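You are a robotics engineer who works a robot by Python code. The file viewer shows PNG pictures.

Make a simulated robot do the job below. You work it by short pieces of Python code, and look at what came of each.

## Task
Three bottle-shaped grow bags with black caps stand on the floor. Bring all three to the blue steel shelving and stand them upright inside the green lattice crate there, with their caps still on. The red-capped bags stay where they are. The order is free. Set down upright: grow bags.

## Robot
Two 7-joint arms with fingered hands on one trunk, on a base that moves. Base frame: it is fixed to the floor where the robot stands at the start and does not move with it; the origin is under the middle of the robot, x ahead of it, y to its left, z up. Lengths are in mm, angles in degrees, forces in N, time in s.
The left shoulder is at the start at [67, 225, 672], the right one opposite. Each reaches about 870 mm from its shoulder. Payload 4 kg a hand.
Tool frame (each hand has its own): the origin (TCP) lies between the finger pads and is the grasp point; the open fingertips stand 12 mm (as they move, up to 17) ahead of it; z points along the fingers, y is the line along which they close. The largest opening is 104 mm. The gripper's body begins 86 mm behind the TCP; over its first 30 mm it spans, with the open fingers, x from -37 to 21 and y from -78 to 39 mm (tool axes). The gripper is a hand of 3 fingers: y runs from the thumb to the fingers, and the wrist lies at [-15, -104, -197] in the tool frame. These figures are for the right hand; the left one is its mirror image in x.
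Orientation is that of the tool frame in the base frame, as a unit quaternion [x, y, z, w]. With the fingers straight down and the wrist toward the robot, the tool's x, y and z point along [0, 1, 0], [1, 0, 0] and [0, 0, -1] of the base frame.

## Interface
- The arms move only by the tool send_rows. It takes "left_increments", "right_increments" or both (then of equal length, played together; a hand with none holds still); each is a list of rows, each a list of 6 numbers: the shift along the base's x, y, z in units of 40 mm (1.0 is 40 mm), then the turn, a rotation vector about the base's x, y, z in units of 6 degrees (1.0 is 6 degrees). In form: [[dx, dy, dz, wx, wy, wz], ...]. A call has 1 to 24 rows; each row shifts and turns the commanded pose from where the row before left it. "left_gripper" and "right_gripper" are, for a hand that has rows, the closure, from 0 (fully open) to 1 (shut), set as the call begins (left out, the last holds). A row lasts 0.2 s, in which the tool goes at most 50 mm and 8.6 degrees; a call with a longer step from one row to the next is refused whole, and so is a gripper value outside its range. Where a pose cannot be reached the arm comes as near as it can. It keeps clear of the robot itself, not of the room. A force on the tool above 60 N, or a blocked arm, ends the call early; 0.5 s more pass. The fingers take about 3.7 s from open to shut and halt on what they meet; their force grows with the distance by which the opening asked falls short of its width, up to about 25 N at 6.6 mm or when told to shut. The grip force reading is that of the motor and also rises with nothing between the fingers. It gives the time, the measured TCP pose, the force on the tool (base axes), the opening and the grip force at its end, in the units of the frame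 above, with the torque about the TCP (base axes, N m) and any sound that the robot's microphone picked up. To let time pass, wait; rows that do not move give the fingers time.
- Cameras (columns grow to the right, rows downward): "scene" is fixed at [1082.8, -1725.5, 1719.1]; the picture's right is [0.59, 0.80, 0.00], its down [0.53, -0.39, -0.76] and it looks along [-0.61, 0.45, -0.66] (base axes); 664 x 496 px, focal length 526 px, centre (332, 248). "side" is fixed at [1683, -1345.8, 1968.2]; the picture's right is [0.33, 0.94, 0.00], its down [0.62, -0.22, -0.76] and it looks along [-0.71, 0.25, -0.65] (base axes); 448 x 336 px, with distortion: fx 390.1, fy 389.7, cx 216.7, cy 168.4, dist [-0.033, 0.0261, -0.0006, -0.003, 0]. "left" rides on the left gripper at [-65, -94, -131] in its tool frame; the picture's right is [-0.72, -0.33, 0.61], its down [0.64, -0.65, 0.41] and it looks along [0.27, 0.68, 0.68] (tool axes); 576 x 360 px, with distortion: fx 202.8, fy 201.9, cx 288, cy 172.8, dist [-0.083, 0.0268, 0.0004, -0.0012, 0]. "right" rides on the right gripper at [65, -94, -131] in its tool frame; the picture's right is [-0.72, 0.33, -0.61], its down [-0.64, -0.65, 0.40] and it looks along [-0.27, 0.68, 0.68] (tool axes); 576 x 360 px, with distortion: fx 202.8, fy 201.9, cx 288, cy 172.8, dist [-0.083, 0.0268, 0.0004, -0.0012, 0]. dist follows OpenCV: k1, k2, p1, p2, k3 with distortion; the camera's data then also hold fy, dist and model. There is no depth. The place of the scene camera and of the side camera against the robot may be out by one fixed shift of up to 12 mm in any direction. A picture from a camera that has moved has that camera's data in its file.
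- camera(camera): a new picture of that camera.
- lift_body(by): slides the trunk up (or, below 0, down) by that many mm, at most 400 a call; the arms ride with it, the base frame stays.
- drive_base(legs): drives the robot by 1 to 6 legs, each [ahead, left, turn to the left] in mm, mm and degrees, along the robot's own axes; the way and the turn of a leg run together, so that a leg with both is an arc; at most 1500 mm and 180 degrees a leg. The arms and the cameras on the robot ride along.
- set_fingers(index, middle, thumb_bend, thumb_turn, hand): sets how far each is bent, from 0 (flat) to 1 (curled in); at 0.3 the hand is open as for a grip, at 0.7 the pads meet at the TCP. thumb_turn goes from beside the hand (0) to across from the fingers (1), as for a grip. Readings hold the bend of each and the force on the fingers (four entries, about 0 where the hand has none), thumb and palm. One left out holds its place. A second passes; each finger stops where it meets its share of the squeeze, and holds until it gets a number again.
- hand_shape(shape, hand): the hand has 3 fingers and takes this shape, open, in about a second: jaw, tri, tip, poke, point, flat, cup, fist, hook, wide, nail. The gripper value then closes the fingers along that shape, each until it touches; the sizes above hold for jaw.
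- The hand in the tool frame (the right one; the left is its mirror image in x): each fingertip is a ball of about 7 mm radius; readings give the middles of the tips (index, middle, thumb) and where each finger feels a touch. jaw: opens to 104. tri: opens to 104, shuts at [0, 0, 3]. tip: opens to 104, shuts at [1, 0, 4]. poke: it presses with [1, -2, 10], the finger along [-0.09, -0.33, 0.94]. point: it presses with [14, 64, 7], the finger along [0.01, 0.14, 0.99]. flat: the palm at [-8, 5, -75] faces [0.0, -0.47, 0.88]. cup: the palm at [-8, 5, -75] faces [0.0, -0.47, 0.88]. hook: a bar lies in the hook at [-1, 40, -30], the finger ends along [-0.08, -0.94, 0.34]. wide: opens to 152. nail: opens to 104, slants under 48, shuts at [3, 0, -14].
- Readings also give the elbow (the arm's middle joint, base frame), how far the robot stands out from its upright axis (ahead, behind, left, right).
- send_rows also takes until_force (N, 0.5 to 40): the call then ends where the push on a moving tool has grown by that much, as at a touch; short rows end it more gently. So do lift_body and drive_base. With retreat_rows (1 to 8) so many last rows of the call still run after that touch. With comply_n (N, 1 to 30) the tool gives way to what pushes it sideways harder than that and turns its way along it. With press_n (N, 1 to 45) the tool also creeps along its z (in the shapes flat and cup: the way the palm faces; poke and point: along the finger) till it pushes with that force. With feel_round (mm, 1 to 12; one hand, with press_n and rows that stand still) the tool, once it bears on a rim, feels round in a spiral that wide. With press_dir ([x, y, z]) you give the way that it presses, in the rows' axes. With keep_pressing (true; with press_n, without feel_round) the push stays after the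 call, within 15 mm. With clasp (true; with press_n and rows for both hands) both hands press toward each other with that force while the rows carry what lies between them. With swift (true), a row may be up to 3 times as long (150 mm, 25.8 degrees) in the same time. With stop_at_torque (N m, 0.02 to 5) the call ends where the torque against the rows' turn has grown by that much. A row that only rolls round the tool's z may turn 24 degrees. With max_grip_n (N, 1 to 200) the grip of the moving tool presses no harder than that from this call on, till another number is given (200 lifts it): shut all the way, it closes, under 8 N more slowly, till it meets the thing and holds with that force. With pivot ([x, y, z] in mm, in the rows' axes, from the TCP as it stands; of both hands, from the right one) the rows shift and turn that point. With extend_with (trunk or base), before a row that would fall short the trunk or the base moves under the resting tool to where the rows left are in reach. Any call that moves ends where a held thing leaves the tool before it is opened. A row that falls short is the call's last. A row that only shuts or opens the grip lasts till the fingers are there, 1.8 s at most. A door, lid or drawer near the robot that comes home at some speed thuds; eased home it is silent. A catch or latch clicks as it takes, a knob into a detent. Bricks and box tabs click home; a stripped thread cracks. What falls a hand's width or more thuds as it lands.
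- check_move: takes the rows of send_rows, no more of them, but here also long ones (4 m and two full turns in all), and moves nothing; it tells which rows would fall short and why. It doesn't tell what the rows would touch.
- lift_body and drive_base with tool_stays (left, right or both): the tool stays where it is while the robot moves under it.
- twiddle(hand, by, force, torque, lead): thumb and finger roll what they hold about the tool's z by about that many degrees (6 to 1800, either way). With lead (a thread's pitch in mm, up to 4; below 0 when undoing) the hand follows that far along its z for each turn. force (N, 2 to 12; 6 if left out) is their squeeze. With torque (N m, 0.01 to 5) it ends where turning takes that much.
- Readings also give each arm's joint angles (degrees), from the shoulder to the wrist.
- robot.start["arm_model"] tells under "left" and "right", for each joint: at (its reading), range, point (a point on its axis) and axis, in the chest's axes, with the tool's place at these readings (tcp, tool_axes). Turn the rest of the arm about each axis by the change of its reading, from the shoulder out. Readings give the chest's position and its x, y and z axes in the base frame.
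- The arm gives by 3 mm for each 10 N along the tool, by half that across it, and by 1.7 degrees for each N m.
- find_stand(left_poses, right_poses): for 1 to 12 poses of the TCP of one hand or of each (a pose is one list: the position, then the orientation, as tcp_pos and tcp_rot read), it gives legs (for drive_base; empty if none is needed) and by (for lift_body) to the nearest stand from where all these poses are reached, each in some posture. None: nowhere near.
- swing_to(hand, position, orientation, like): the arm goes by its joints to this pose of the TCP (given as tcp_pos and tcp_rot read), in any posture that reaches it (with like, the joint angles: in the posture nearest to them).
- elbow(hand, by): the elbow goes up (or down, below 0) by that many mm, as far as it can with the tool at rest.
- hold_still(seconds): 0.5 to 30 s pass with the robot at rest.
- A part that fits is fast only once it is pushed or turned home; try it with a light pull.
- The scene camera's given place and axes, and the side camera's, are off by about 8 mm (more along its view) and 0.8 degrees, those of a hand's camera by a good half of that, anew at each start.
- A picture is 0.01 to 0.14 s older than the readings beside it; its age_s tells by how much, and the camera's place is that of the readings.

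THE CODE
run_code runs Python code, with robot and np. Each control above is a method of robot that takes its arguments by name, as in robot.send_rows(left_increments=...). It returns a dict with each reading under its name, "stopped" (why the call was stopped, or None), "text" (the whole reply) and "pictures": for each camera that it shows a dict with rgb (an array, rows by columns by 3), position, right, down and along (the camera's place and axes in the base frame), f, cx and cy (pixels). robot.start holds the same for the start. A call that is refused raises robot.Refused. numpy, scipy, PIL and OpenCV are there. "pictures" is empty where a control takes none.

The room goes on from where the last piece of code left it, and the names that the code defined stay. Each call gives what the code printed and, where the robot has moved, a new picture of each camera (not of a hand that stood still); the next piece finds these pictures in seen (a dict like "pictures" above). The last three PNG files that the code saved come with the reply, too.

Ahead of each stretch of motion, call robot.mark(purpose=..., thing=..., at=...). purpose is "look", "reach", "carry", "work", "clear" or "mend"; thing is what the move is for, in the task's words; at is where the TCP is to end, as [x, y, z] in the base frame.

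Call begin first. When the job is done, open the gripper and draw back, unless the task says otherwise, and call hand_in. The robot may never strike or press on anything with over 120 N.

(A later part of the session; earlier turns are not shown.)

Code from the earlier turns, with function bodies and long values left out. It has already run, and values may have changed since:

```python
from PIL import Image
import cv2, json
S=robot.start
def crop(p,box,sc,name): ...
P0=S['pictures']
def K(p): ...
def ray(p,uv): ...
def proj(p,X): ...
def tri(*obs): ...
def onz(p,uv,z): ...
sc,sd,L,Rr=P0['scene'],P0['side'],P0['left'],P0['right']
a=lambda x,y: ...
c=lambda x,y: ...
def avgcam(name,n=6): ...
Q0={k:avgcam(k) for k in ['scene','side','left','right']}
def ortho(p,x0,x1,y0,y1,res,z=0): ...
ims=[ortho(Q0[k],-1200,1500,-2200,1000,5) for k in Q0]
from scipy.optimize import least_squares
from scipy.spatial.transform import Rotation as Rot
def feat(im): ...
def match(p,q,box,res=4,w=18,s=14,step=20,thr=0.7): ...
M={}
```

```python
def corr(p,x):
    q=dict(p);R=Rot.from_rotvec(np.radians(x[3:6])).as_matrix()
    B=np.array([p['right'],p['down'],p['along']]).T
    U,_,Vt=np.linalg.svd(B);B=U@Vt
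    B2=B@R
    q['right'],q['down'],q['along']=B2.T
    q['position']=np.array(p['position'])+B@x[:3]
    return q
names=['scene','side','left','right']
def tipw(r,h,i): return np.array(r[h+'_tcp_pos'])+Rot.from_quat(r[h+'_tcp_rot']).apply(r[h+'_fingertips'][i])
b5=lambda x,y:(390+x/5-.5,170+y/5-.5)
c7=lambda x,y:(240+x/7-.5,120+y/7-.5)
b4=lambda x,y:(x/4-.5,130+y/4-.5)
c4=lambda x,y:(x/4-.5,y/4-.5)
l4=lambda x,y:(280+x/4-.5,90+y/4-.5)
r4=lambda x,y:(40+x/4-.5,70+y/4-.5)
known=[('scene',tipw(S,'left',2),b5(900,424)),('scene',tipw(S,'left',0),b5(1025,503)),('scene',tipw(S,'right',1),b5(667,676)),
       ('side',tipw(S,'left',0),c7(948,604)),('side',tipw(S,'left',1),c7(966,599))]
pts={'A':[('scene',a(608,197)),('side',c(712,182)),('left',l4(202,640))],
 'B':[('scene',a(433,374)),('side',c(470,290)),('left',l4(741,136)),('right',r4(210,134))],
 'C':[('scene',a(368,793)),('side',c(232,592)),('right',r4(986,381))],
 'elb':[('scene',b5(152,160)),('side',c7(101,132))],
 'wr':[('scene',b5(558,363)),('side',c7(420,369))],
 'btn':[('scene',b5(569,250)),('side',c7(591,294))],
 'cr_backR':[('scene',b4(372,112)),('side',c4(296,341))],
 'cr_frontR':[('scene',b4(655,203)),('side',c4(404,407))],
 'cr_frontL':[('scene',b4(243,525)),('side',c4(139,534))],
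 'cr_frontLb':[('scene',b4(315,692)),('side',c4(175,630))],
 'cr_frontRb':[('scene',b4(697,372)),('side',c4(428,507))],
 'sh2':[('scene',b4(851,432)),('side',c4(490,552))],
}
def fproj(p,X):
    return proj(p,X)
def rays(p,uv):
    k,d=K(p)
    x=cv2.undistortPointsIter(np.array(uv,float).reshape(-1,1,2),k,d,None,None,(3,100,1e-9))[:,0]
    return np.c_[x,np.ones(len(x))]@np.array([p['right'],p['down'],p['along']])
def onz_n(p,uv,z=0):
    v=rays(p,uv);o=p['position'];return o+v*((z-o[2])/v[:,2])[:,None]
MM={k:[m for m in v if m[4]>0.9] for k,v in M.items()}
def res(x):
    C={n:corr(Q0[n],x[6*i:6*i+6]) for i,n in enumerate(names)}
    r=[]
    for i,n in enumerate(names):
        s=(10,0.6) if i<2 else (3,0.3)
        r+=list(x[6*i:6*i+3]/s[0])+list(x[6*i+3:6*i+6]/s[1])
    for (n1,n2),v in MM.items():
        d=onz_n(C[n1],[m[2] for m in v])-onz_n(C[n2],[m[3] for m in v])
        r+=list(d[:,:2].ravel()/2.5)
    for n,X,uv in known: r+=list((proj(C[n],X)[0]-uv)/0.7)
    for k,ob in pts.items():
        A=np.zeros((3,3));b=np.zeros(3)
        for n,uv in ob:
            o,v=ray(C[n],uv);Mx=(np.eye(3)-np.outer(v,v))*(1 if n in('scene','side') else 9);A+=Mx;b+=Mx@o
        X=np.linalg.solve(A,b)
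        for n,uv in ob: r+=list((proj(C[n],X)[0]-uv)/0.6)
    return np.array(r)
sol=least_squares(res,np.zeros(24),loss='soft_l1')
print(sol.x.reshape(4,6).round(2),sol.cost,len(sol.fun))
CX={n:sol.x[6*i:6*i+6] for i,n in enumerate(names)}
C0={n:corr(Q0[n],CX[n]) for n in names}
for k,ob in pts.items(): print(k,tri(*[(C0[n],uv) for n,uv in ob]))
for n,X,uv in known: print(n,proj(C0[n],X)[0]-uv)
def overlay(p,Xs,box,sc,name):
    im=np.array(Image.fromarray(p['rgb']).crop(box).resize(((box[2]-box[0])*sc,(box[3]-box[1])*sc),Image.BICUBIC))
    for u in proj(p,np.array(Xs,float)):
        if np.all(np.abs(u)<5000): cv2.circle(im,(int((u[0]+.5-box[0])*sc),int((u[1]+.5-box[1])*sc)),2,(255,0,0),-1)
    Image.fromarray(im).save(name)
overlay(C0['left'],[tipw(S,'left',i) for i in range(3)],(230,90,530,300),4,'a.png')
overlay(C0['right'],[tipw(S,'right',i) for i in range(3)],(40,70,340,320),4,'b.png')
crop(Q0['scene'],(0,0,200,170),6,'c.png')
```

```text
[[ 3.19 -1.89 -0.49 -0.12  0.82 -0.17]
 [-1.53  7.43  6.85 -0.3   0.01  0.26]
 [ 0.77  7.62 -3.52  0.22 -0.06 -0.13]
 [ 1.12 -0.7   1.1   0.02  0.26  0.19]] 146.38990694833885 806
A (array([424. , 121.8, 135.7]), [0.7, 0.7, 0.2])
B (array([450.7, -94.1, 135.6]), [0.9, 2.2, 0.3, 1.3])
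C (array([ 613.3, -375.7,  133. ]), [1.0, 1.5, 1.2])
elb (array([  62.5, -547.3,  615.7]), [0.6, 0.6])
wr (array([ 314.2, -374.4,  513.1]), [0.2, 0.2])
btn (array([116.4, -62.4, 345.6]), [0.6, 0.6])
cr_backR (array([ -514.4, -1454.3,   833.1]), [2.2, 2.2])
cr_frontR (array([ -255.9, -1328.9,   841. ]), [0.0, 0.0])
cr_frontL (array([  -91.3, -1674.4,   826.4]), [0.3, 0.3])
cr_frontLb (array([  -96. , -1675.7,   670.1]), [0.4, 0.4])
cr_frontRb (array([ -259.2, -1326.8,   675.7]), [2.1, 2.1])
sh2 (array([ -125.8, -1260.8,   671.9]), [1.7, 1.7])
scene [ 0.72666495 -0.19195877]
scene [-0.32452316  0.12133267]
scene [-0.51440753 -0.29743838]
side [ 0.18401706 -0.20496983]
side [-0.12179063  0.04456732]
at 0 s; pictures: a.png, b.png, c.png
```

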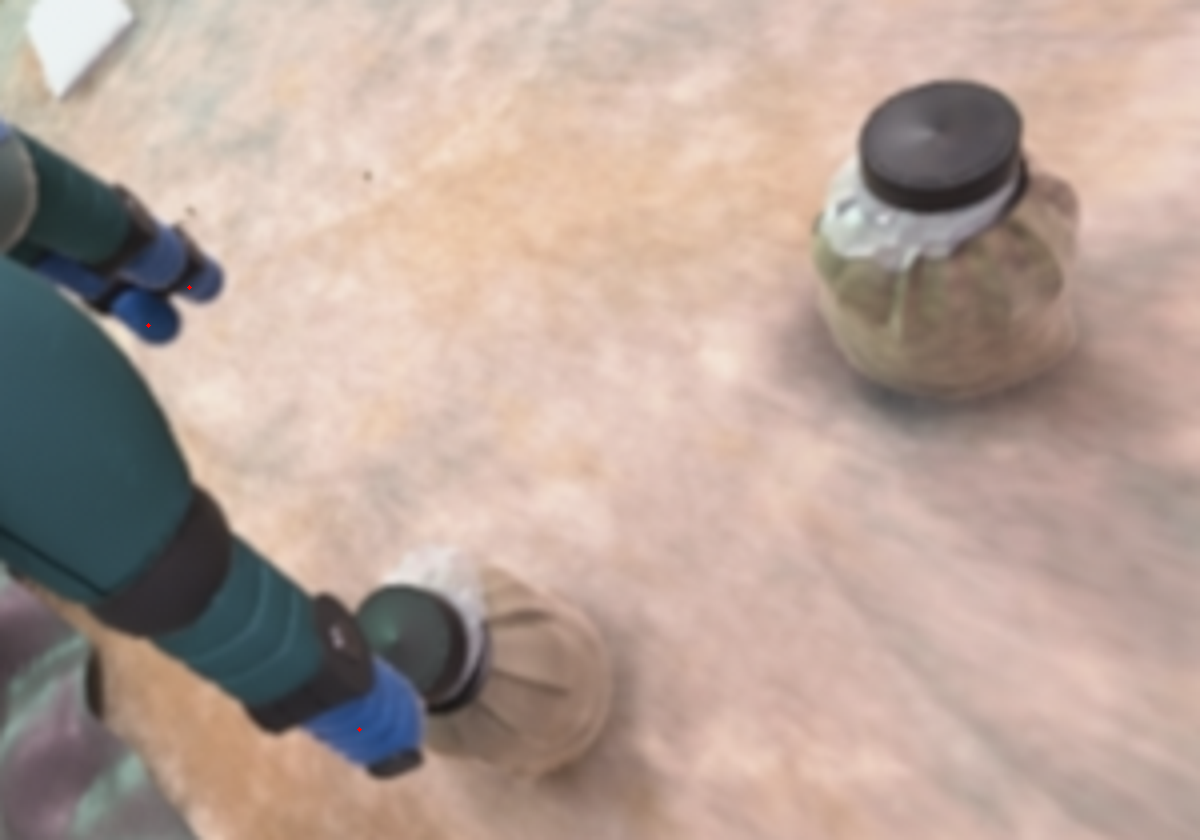

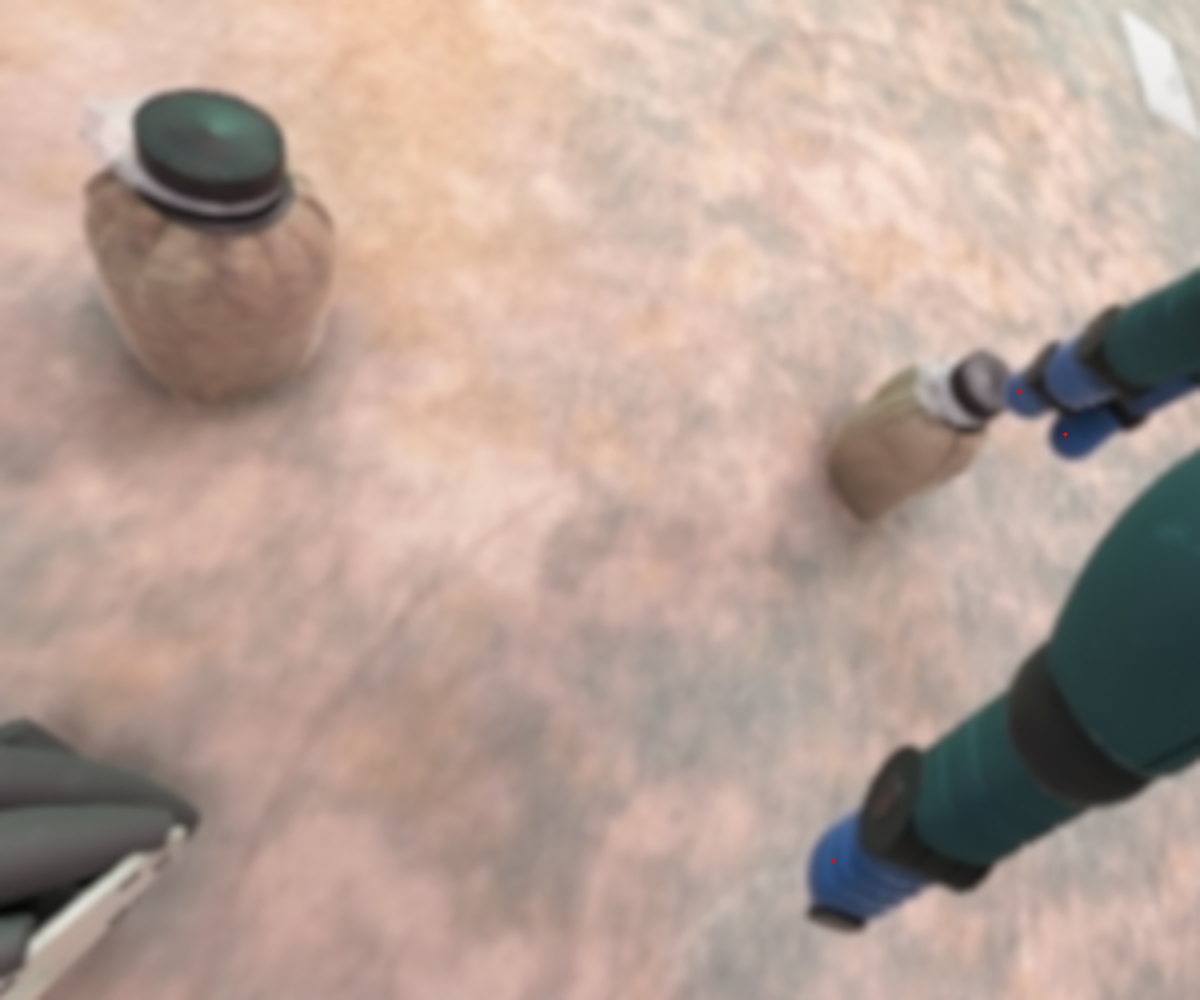

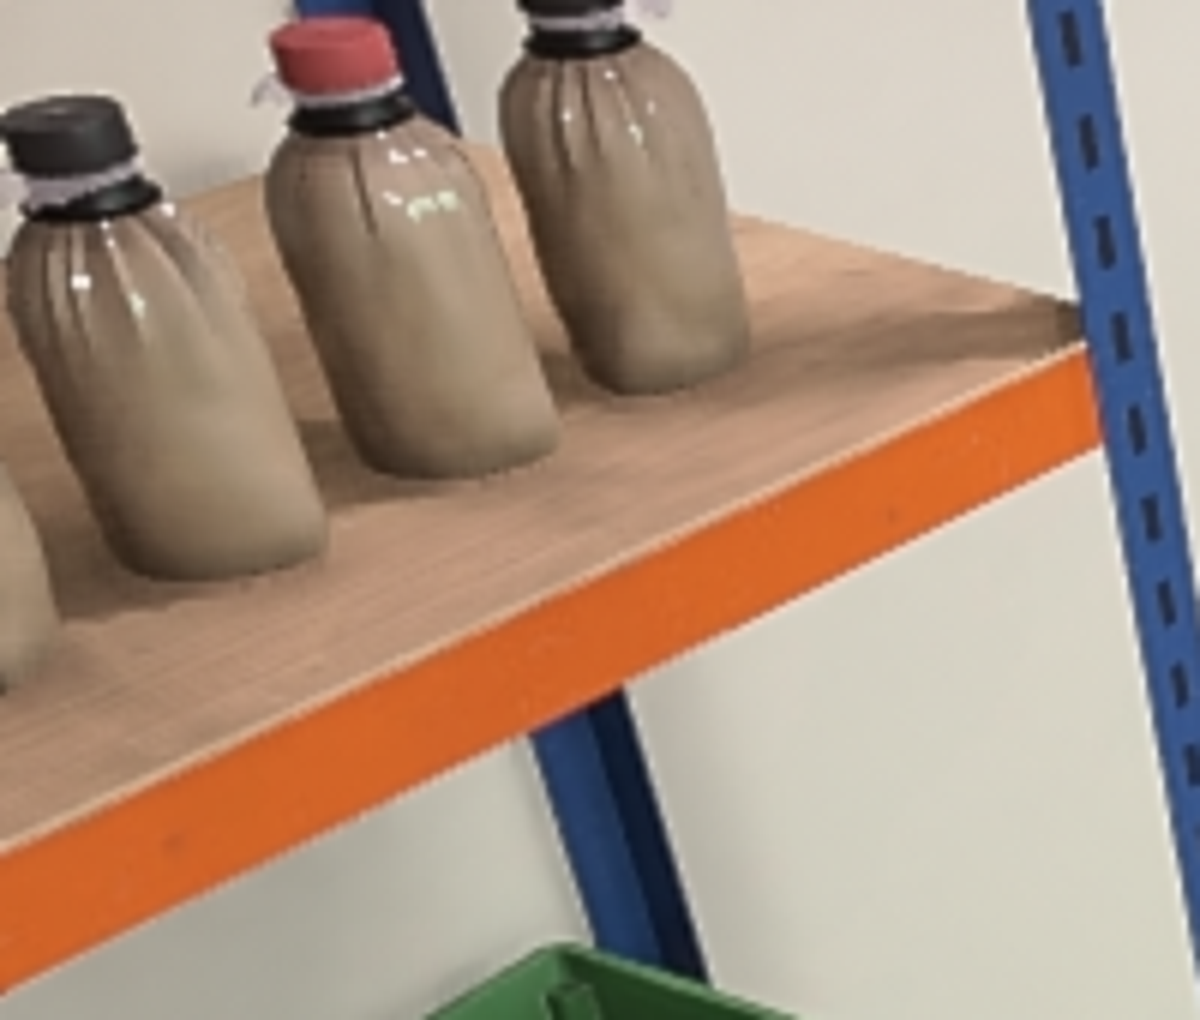

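```python
s6=lambda x,y:(x/6-.5,y/6-.5)
sc,sd=C0['scene'],C0['side']
print('sh3 top',tri((sc,s6(1086,345)),(sd,c4(413,158))))
print('sh3 bot',tri((sc,s6(1101,443)),(sd,c4(419,190))))
print('post foot',onz(sc,(238,366),0),onz(sd,c4(563,866),0))
print('sh2 edge',onz(sc,b4(851,432),672),onz(sc,b4(418,798),672),onz(sc,(0,415),672),onz(sd,c4(490,552),672),onz(sd,c4(0,780),672))
for z in (835,):
    print('crate',[onz(sc,b4(*u),z) for u in [(372,112),(655,203),(243,525)]],[onz(sd,c4(*u),z) for u in [(296,341),(404,407),(139,534),(36,444)]])
print('bin',onz(sc,(255,288),0),onz(sc,(288,274),20))
print('table corner..',[onz(sd,u,z) for z in (750,900) for u in [(0,254),(55,335)]])
def ring(c,r,z,n=36): return [[c[0]+r*np.cos(t),c[1]+r*np.sin(t),z] for t in np.linspace(0,2*np.pi,n,endpoint=False)]
A=np.array([424,121.8]);B=np.array([450.7,-94.1]);C=np.array([613.3,-375.7])
def bagm(c): return ring(c,20,135)+ring(c,35,85)+ring(c,35,8)
overlay(C0['left'],bagm(A)+bagm(B),(300,90,520,300),5,'a.png')
overlay(C0['right'],bagm(C)+bagm(B),(40,70,320,220),5,'b.png')
overlay(sc,bagm(A)+bagm(C)+bagm(B),(510,265,600,400),9,'c.png')
```

```text
sh3 top (array([ -126.1, -1258.5,  1233. ]), [1.4, 1.4])
sh3 bot (array([ -128.3, -1258.8,  1193. ]), [0.7, 0.7])
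post foot [ -134.  -1246.7     0. ] [ -143.1 -1245.9     0. ]
sh2 edge [ -128.  -1259.7   672. ] [   37.7 -1651.4   672. ] [  145.9 -1918.1   672. ] [ -122.9 -1261.5   672. ] [  128.5 -1874.6   672. ]
crate [array([ -515.6, -1453.9,   835. ]), array([ -264.9, -1326.2,   835. ]), array([  -79.5, -1675. ,   835. ])] [array([ -505.9, -1454.3,   835. ]), array([ -266.3, -1328.8,   835. ]), array([  -78.3, -1671.8,   835. ]), array([ -340.2, -1800.4,   835. ])]
bin [-466.9 -972.2    0. ] [-437.1 -810.9   20. ]
table corner.. [array([  567.7, -1822.2,   750. ]), array([  965.4, -1639.6,   750. ]), array([  706.1, -1763.2,   900. ]), array([ 1054.4, -1603.3,   900. ])]
at 0 s; pictures: a.png, b.png, c.png
```

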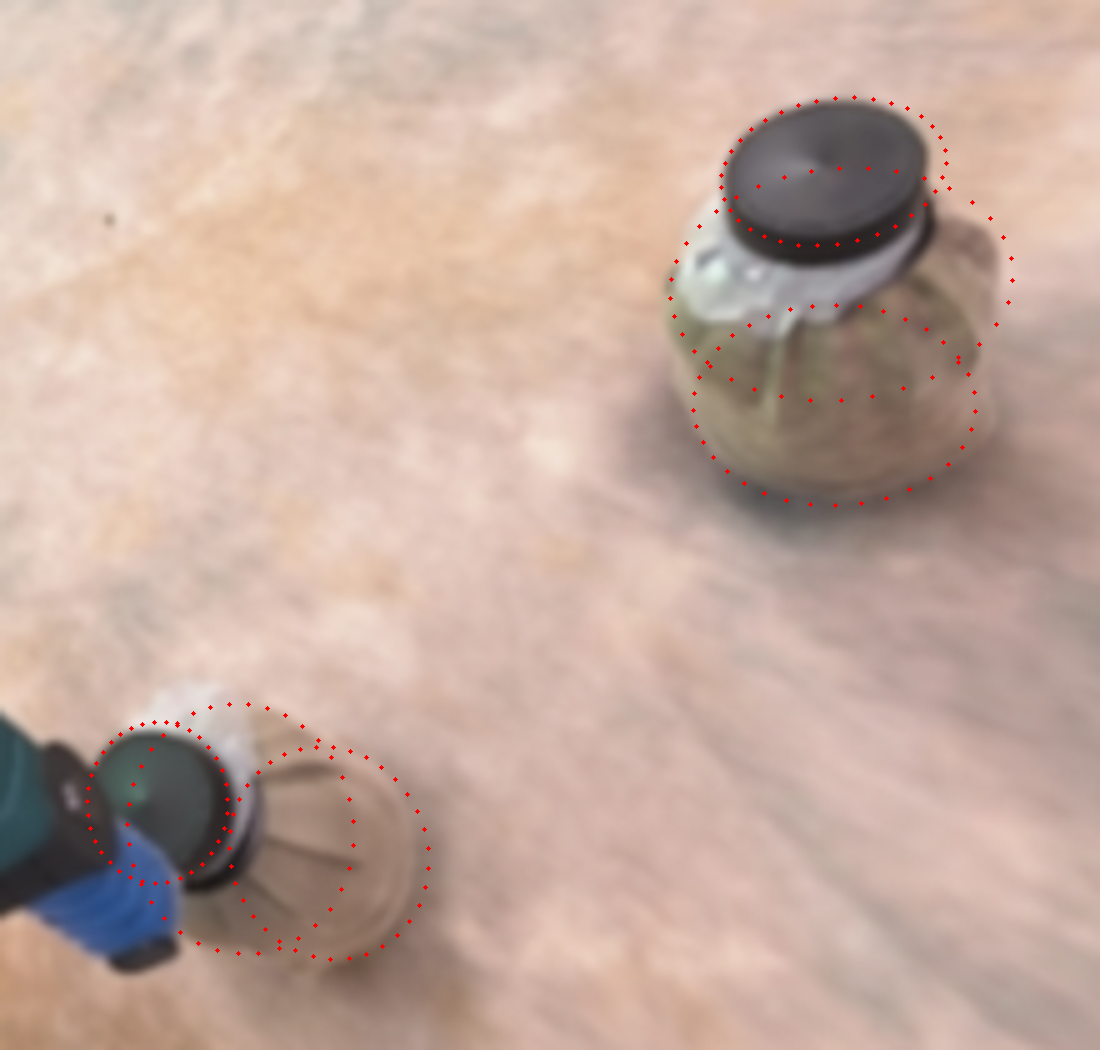

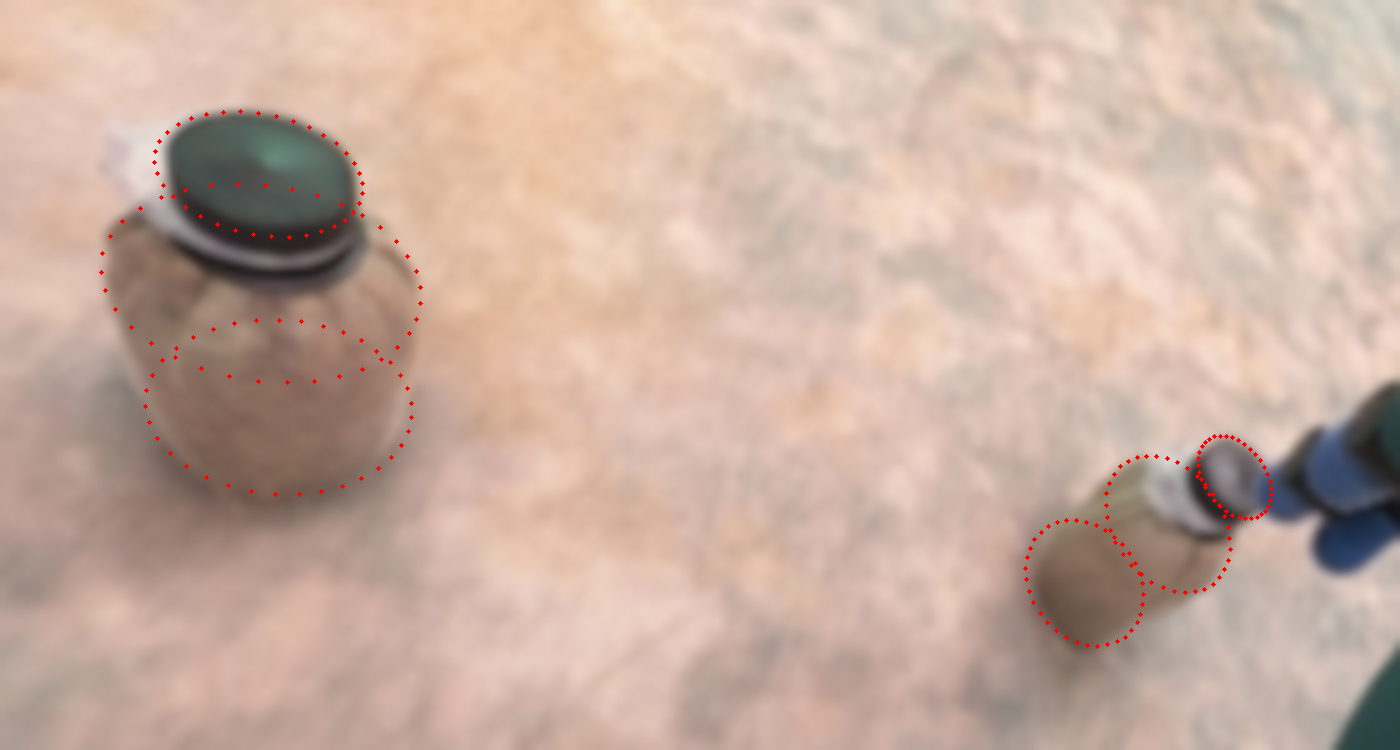

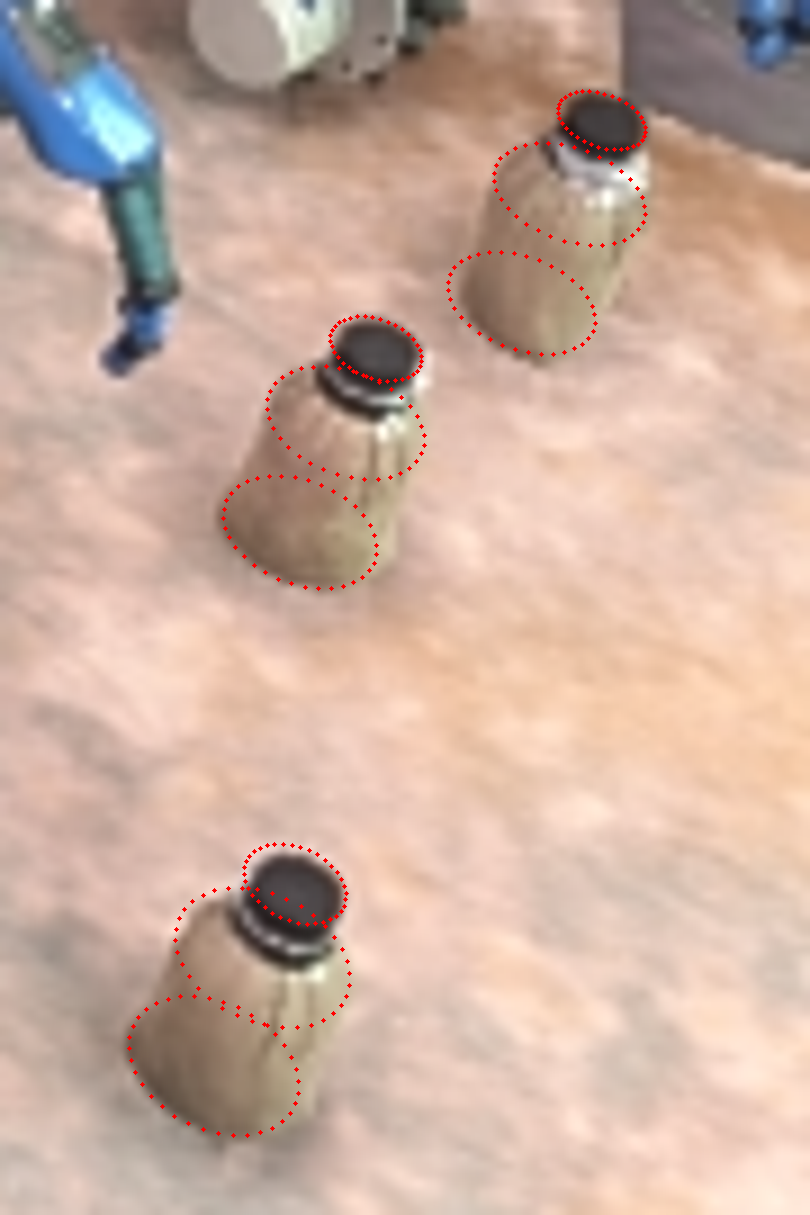

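```python
O=np.array([-126,-1260.]);U=np.array([0.381,-0.9246]);N=np.array([0.9246,0.381])
def sh(X): 
    X=np.array(X,float);d=X[:2]-O;return np.array([d@U,d@N,X[2] if len(X)>2 else 0]).round(0)
def ws(al,de,z=0): return np.r_[O+al*U+de*N,z]
crop(Q0['right'],(320,0,576,200),5,'a.png')
crop(Q0['side'],(0,200,140,336),6,'b.png')
crop(Q0['scene'],(0,145,190,315),7,'c.png')
print(onz(C0['right'],(400,127),0),sh(onz(C0['right'],(400,127),0)))
```

```text
[ 2178.6 -1244.6     0. ] [ 864. 2137.    0.]
at 0 s; pictures: a.png, b.png, c.png
```

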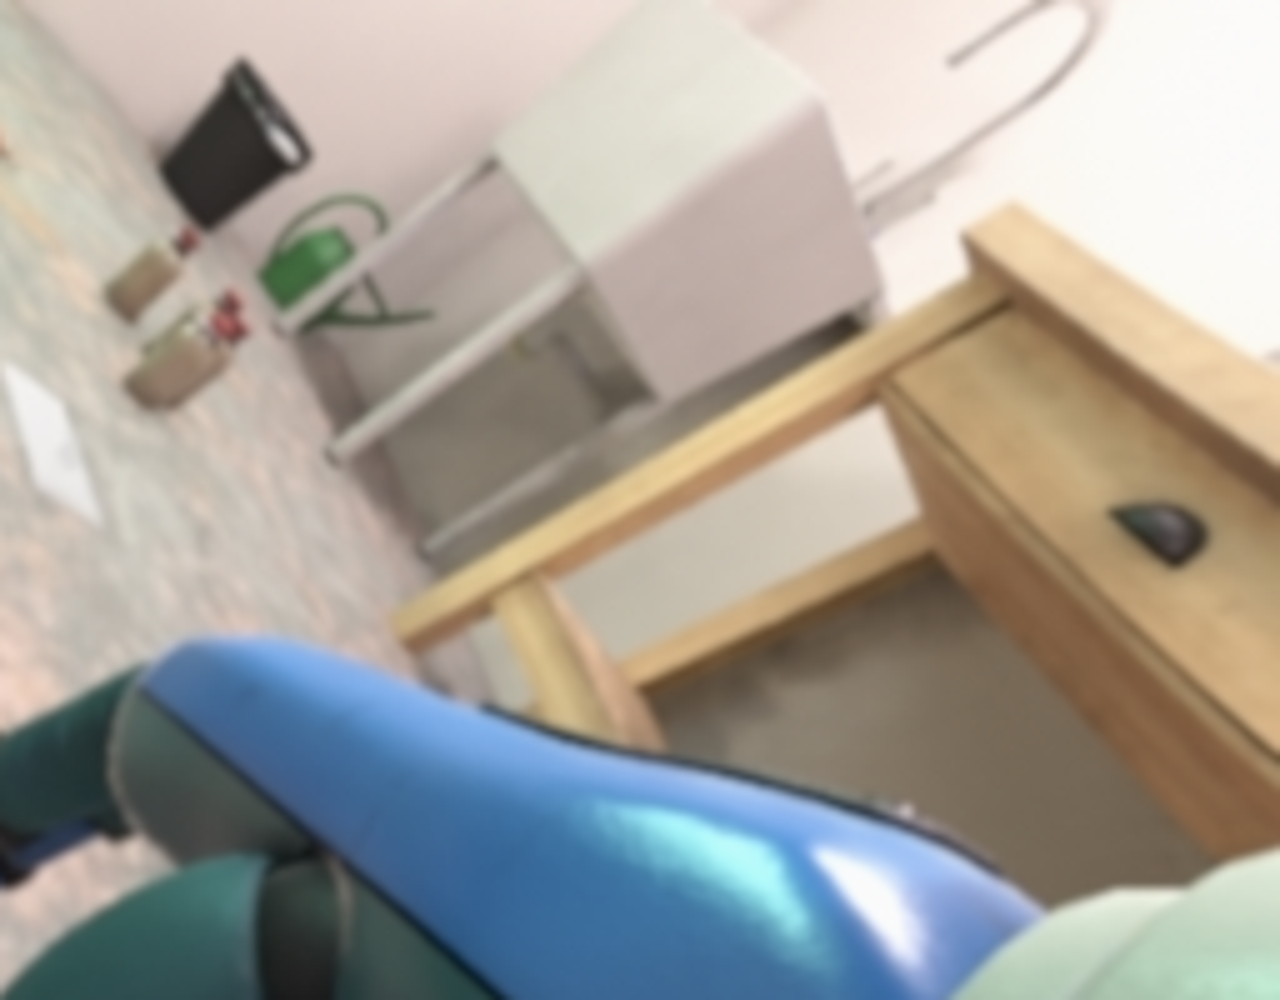

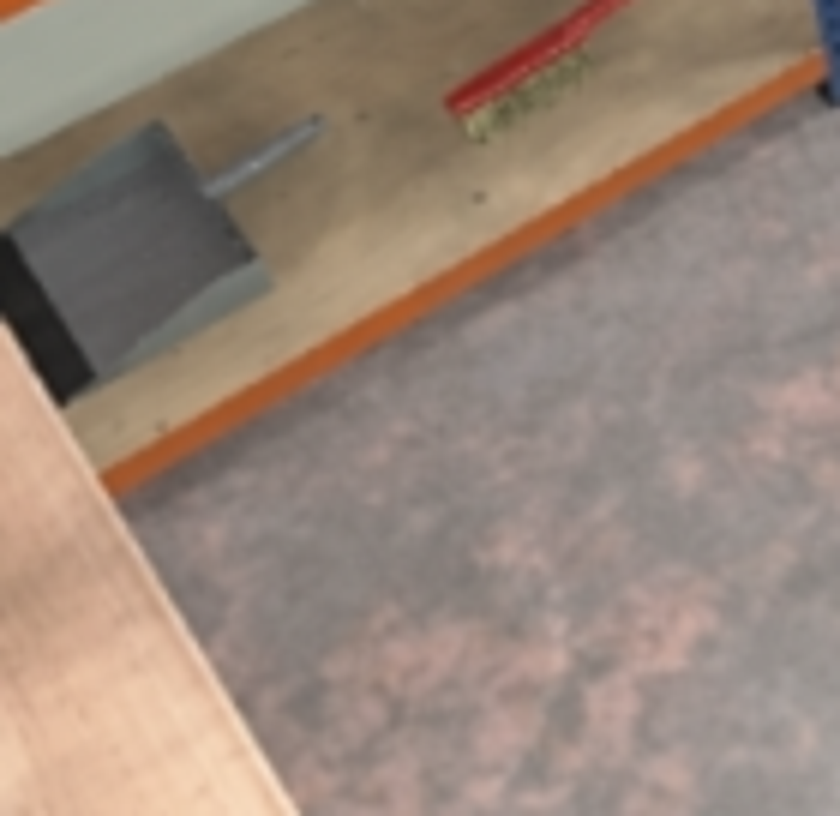

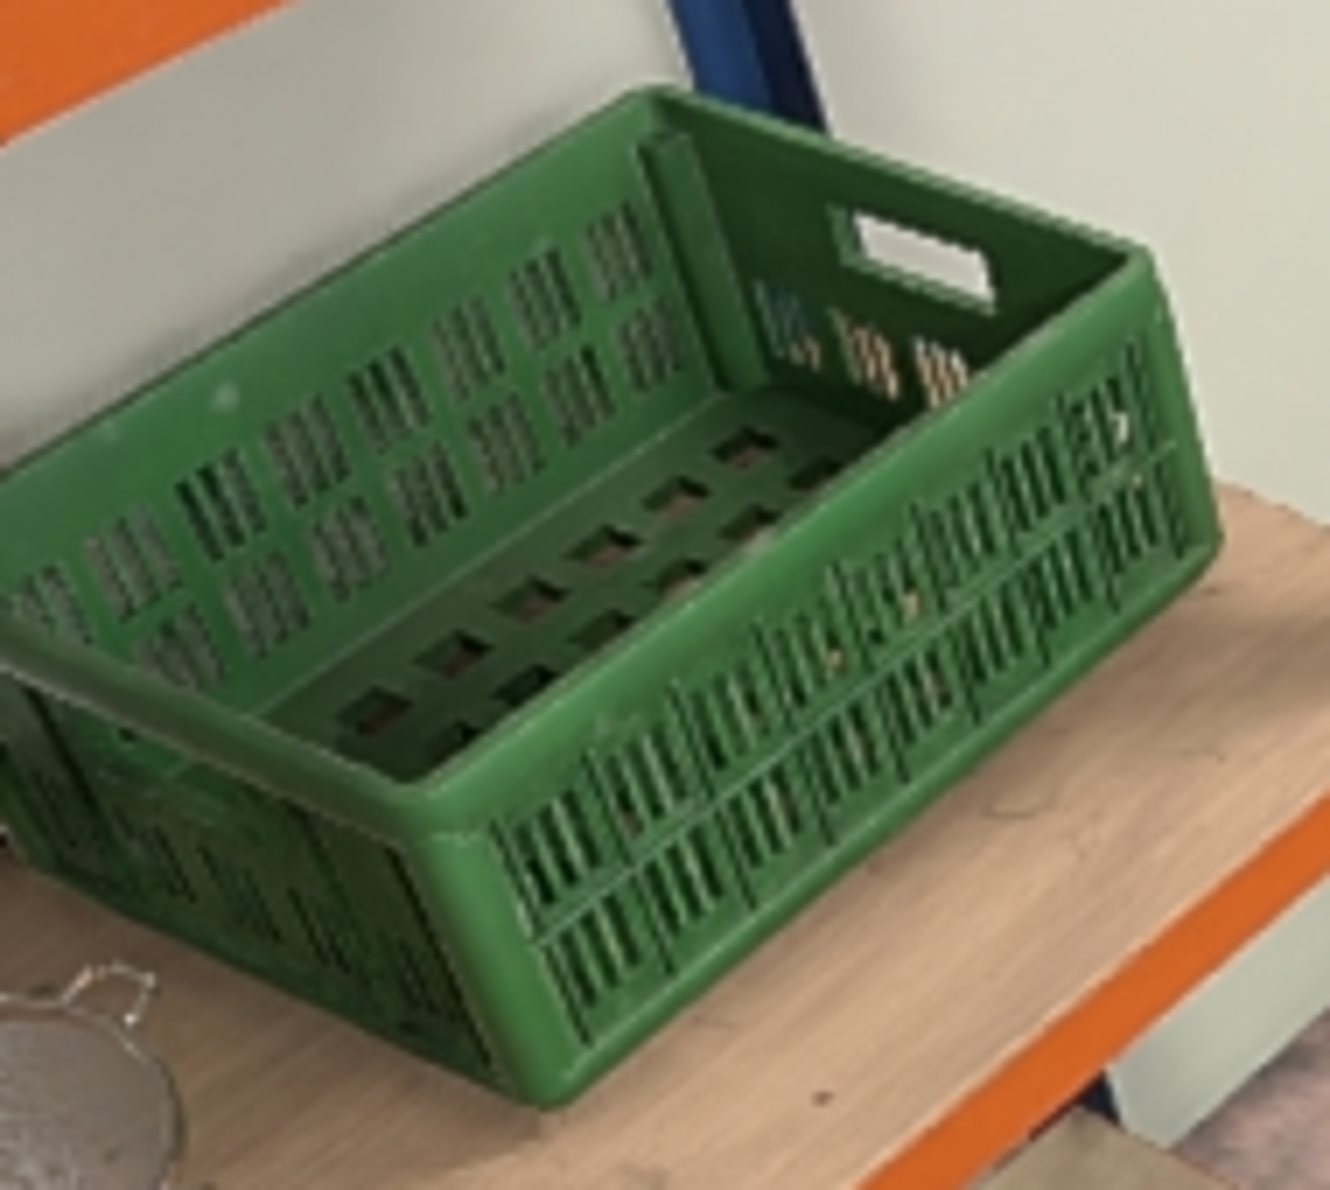

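```python
def onal(p,uv,al):
    o,v=ray(p,uv);t=(al-(o[:2]-O)@U)/(v[:2]@U);return o+t*v
for uv in [(1012,203),(1279,370),(965,238),(400,630)]:
    print(sh(onal(C0['right'],(320+uv[0]/5,uv[1]/5),783)))
s7=lambda x,y:(x/7-.5,145+y/7-.5)
# crate: inner rim corners & outer bottom corners
def cpt(x,i,j,z,w): 
    cx,cy,an,Lx,Ly=x[:5];e1=np.array([np.cos(np.radians(an)),np.sin(np.radians(an))]);e2=np.array([-e1[1],e1[0]])
    return np.r_[np.array([cx,cy])+i*(Lx/2-w)*e1+j*(Ly/2-w)*e2,z]
obs=[(sc,(-1,-1,1,10),s7(659,100)),(sc,(-1,1,1,10),s7(1131,255)),(sc,(1,1,1,10),s7(412,787)),(sc,(1,1,0,3),s7(552,1108)),(sc,(-1,1,0,3),s7(1222,552)),
     (sd,(-1,-1,1,3),c4(296,339)),(sd,(1,-1,1,3),c4(35,444)),(sd,(1,1,0,3),c4(175,630)),(sd,(-1,1,0,3),c4(428,507)),(sd,(1,1,1,10),c4(138,526))]
def rc(x): return np.concatenate([proj(p,cpt(x,i,j,x[5+k],w))[0]-uv for p,(i,j,k,w),uv in obs]+[[(x[5]-672)/4]])
s=least_squares(rc,[-299,-1563,-62,400,290,672,835]);print(s.x.round(1),s.fun.round(1));CR=s.x
print([sh(cpt(CR,i,j,CR[6],0)) for i in(-1,1) for j in (-1,1)])
def edge(a,b,n=20): return list(np.linspace(a,b,n))
def rect(x,z,w): 
    c=[cpt(x,i,j,z,w) for i,j in[(-1,-1),(-1,1),(1,1),(1,-1)]];return sum([edge(c[k],c[(k+1)%4]) for k in range(4)],[])
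overlay(sc,rect(CR,CR[6],10)+rect(CR,CR[5]+8,10),(0,145,190,315),7,'c.png')
AM=S['arm_model']
def fk(h,q):
    m=AM[h];R=np.eye(3);t=np.zeros(3);P=[]
    for i in range(7):
        p=np.array(m['point'][i]);ax=np.array(m['axis'][i]);ax/=np.linalg.norm(ax)
        P.append(R@p+t)
        Ri=Rot.from_rotvec(ax*np.radians(q[i]-m['at'][i])).as_matrix()
        t=R@(p-Ri@p)+t;R=R@Ri
    return R@np.array(m['tcp'])+t,R@np.array(m['tool_axes']).T,np.array(P)
print(fk('left',AM['left']['at']))
```

```text
[ 783. 2195.  877.]
[ 783. 1793.  881.]
[ 783. 2184.  833.]
[ 783. 2079.   24.]
[ -304.4 -1563.4   -63.9   397.6   290.6   672.8   833.3] [-0.1  0.  -0.4  0.5  0.4 -0.4 -0.1  0.6 -0.1 -0.3  0.6 -0.3  0.1 -0.2
 -0.3  0.2  0.4 -0.3  0.  -0.1  0.2]
[array([  24., -438.,  833.]), array([   5., -148.,  833.]), array([ 420., -413.,  833.]), array([ 402., -123.,  833.])]
(array([ 430.9,   92.3, -416.2]), array([[ 0.    ,  1.    ,  0.0011],
       [ 1.    ,  0.    , -0.0019],
       [-0.0019,  0.0011, -1.    ]]), array([[  69.2,  155.9,    0.7],
       [  66.6,  225.9,    0.8],
       [  54.9,  235.9,  -94. ],
       [  54.2,  246.2, -319.7],
       [ 148.9,  199. , -306.2],
       [ 326.2,  107.8, -219.1],
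       [ 359.4,  107.7, -263. ]]))
at 0 s; pictures: c.png
```

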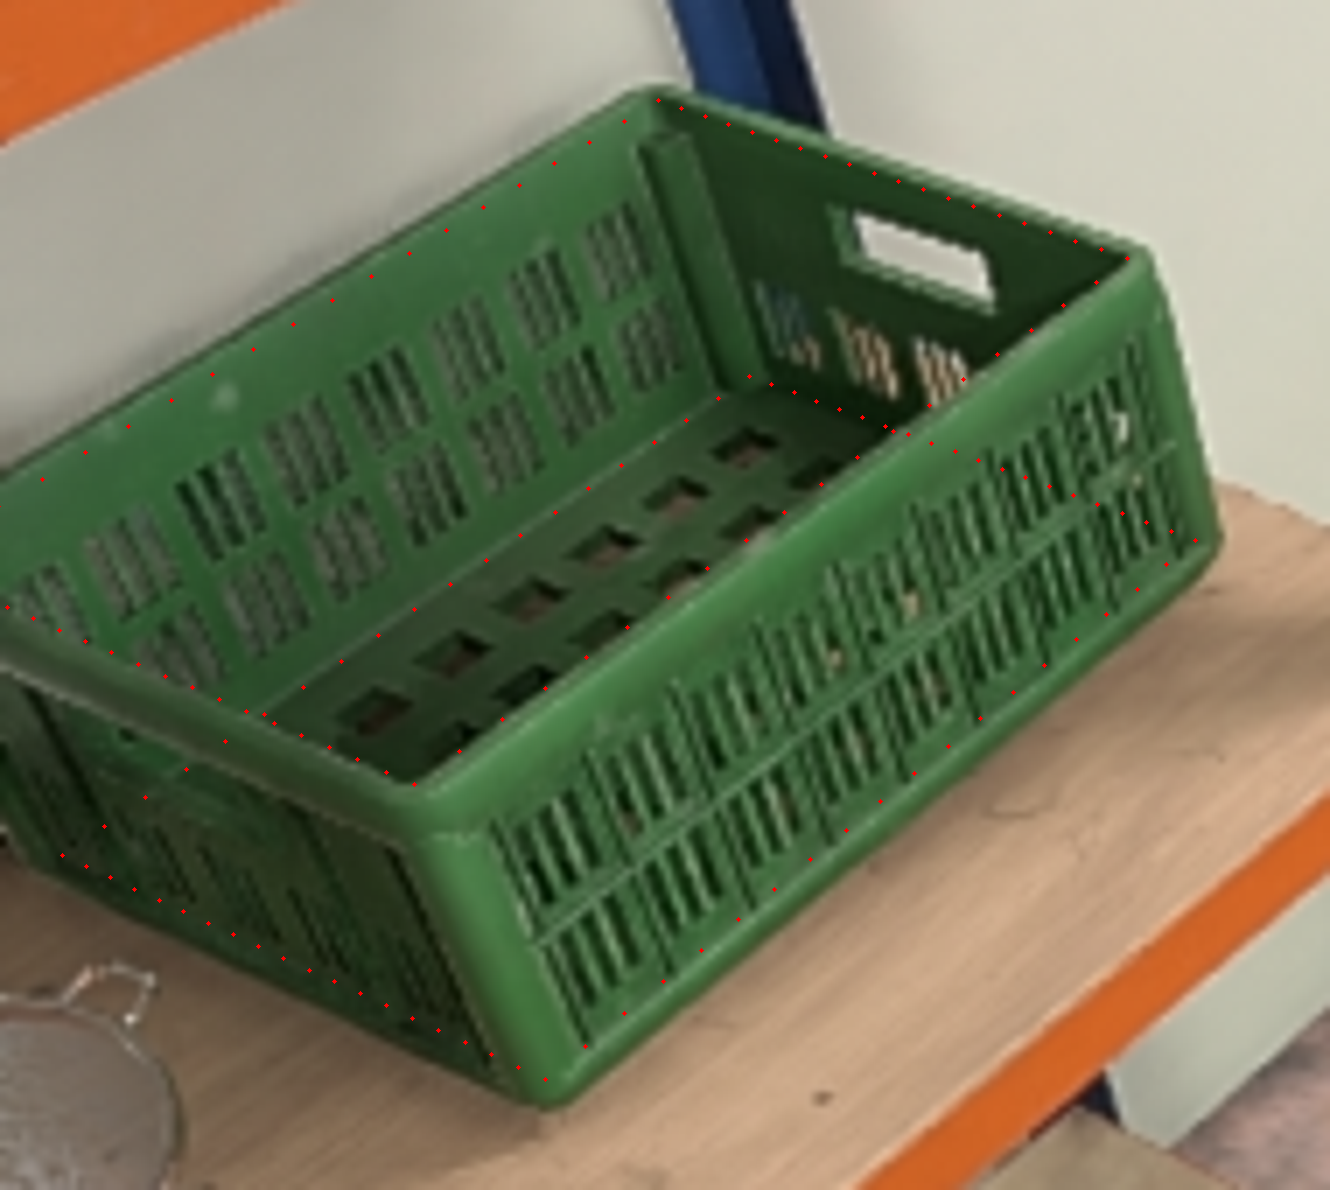

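```python
from scipy.spatial.transform import Slerp
print('knee',tri((sc,b5(825,345)),(sd,c7(850,420))))
R0=Rot.from_matrix(np.array([[0,1,0],[1,0,0],[0,0,-1.]]).T)
TH=30
def ori(h,psi,head=0,th=TH):
    s=1 if h=='right' else -1
    return Rot.from_euler('z',head+s*(psi-90),degrees=True)*Rot.from_euler('x',s*th,degrees=True)*R0
from math import comb
def bez(P,t):
    n=len(P)-1;return sum(comb(n,i)*(1-t)**(n-i)*t**i*np.array(P[i],float) for i in range(n+1))
def ease(n,k=0.6):
    t=np.linspace(0,1,n+1);return (1-k)*t+k*(1-np.cos(np.pi*t))/2
def resample(D,s):
    D=np.array(D);l=np.r_[0,np.cumsum(np.linalg.norm(np.diff(D,axis=0),axis=1))]
    if l[-1]<1e-6: return np.tile(D[0],(len(s),1))
    return np.stack([np.interp(s*l[-1],l,D[:,i]) for i in range(3)],1)
def mkrows(D,Ra,Rb,n,r0=0,r1=1,k=0.6):
    s=ease(n,k);P=resample(D,s)
    u=np.clip((np.linspace(0,1,n+1)-r0)/(r1-r0),0,1);u=0.5*u+0.5*(1-np.cos(np.pi*u))/2
    Rs=Slerp([0,1],Rot.concatenate([Ra,Rb]))(u)
    rows=[list((P[i+1]-P[i])/40)+list(np.degrees((Rs[i+1]*Rs[i].inv()).as_rotvec())/6) for i in range(n)]
    return [[float(x) for x in r] for r in rows]
def B3(*P): return [bez(P,t) for t in np.linspace(0,1,60)]
def pose(r,h): return np.array(r[h+'_tcp_pos'],float),Rot.from_quat(r[h+'_tcp_rot'])
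def show(r):
    for k in r:
        if k not in('text','pictures','arm_model','chest axes') and 'shape' not in k: print(k,':',r[k])
HG=67
def gpose(h,c,psi,head=0):
    R=ori(h,psi,head);return np.array([c[0],c[1],HG])-R.apply([(-1 if h=='right' else 1),0,6]),R
cur=S
for psiL,psiR in[(90,90),(105,100),(120,110)]:
    gL,RL=gpose('left',A,psiL);gR,RR=gpose('right',B,psiR)
    pL,rL=pose(cur,'left');pR,rR=pose(cur,'right')
    rowsL=mkrows(B3(pL,gL+[0,10,110],gL),rL,RL,14,0,0.7)
    rowsR=mkrows(B3(pR,gR-RR.apply([0,0,170]),gR),rR,RR,14,0,0.7)
    print(psiL,psiR,gL,gR,robot.check_move(left_increments=rowsL,right_increments=rowsR)['text'])
```

```text
knee (array([257.8, 150.6, 236.9]), [4.5, 4.5])
90 90 [424.         123.9339746   72.69615242] [450.7        -96.2339746   72.69615242] every row is in reach
left fingertips at the last pose, as now bent (base frame): [[482.0, 117.0, 74.0], [483.0, 131.0, 65.0], [365.0, 123.0, 72.0]]
right fingertips at the last pose, as now bent (base frame): [[509.0, -89.0, 75.0], [510.0, -103.0, 66.0], [392.0, -94.0, 73.0]]
105 100 [424.55231327 123.86126118  72.69615242] [451.0705608  -96.20155473  72.69615242] every row is in reach
left fingertips at the last pose, as now bent (base frame): [[479.0, 102.0, 74.0], [484.0, 116.0, 65.0], [368.0, 138.0, 72.0]]
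right fingertips at the last pose, as now bent (base frame): [[507.0, -79.0, 76.0], [510.0, -93.0, 66.0], [393.0, -105.0, 73.0]]
120 110 [425.0669873  123.64807621  72.69615242] [451.4298623  -96.10528018  72.69615242] every row is in reach
left fingertips at the last pose, as now bent (base frame): [[472.0, 89.0, 74.0], [480.0, 100.0, 65.0], [374.0, 152.0, 72.0]]
right fingertips at the last pose, as now bent (base frame): [[504.0, -69.0, 76.0], [509.0, -82.0, 66.0], [396.0, -114.0, 73.0]]
at 0 s; pictures: scene, side
```

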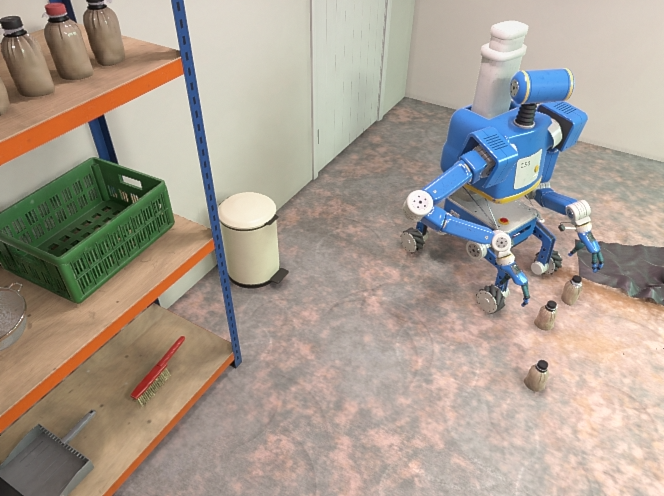

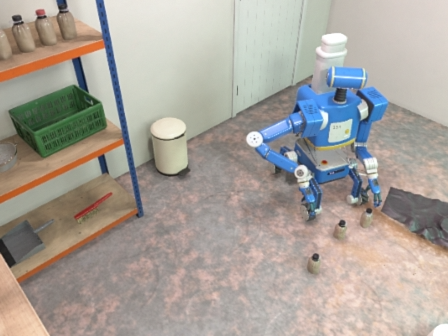

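```python
gL,RL=gpose('left',A+[0,0.5],108);gR,RR=gpose('right',B+[0.5,0.5],100)
pL,rL=pose(cur,'left');pR,rR=pose(cur,'right')
rowsL=mkrows(B3(pL,gL+[0,15,110],gL),rL,RL,14,0,0.7,k=0.8)
rowsR=mkrows(B3(pR,gR-RR.apply([0,0,170]),gR),rR,RR,14,0,0.7,k=0.8)
t=robot.check_move(left_increments=rowsL,right_increments=rowsR)['text'];print(t)
assert 'every row is in reach' in t
robot.mark(purpose='reach',thing='two black-capped grow bags on the floor',at=[float(x) for x in gR])
cur=robot.send_rows(left_increments=rowsL,right_increments=rowsR,left_gripper=0,right_gripper=0)
show(cur);print(gL,gR)
for h,c_,nm in(('left',A,'a.png'),('right',B,'b.png')):
    p=corr(avgcam(h,2),CX[h]*0.6)
    overlay(p,ring(c_,18,135)+ring(c_,34,67)+ring(c_,34,5)+[tipw(cur,h,i) for i in range(3)],(110,60,470,360),3,nm)
```

```text
every row is in reach
left fingertips at the last pose, as now bent (base frame): [[478.0, 100.0, 74.0], [483.0, 113.0, 65.0], [368.0, 141.0, 72.0]]
right fingertips at the last pose, as now bent (base frame): [[508.0, -79.0, 75.0], [511.0, -92.0, 66.0], [393.0, -104.0, 73.0]]
stopped : None
t : 4.2
left_tcp_pos : [425.4, 123.4, 73.3]
left_tcp_rot : [0.781, 0.568, -0.209, 0.154]
left_wrist_force : [-0.2, -0.9, 0.1]
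left_ft_torque : [0.01, -0.01, -0.01]
left_grip_width : 103.6
left_grip_force : 0.1
left_bend : [0.3, 0.3, 0.3, 0.97]
left_finger forces : [0.0, 0.0, 0.1, 0.0, 0.1, 0.0]
left_fingertips : [[-5.5, 57.9, 2.6], [10.6, 58.8, 3.5], [0.7, -59.0, 2.0]]
left_joint angles : [-2.8, 24.4, -24.6, 81.8, 63.9, -35.9, -15.9]
left_elbow : [79.6, 345.5, 374.6]
right_tcp_pos : [451.0, -95.2, 73.9]
right_tcp_rot : [0.621, 0.74, 0.164, -0.2]
right_wrist_force : [0.1, 0.0, 0.5]
right_ft_torque : [-0.03, 0.02, 0.02]
right_grip_width : 103.9
right_grip_force : 0.1
right_bend : [0.3, 0.3, 0.3, 0.97]
right_finger forces : [0.1, 0.0, 0.1, 0.0, 0.1, 0.0]
right_fingertips : [[6.1, 58.6, 2.9], [-11.6, 59.1, 3.6], [0.3, -58.9, 2.4]]
right_joint angles : [8.6, 34.0, -47.8, 82.1, 43.2, -19.3, 29.6]
right_elbow : [139.9, -382.8, 398.8]
left joints allow a turn about the tool's z of : [90.0, -30.0]
right joints allow a turn about the tool's z of : [80.0, -10.0]
trunk travel left (down, up) : [-87.0, 853.0]
robot x, y, heading : [3.6, -2.0, 0.1]
stands out : [532.0, 343.0, 420.0, 465.0]
chest position : [0.9, 0.3, 669.8]
[424.65943442 124.32953045  72.69615242] [451.5705608  -95.70155473  72.69615242]
at 4 s; pictures: scene, right, left, side, a.png, b.png
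```

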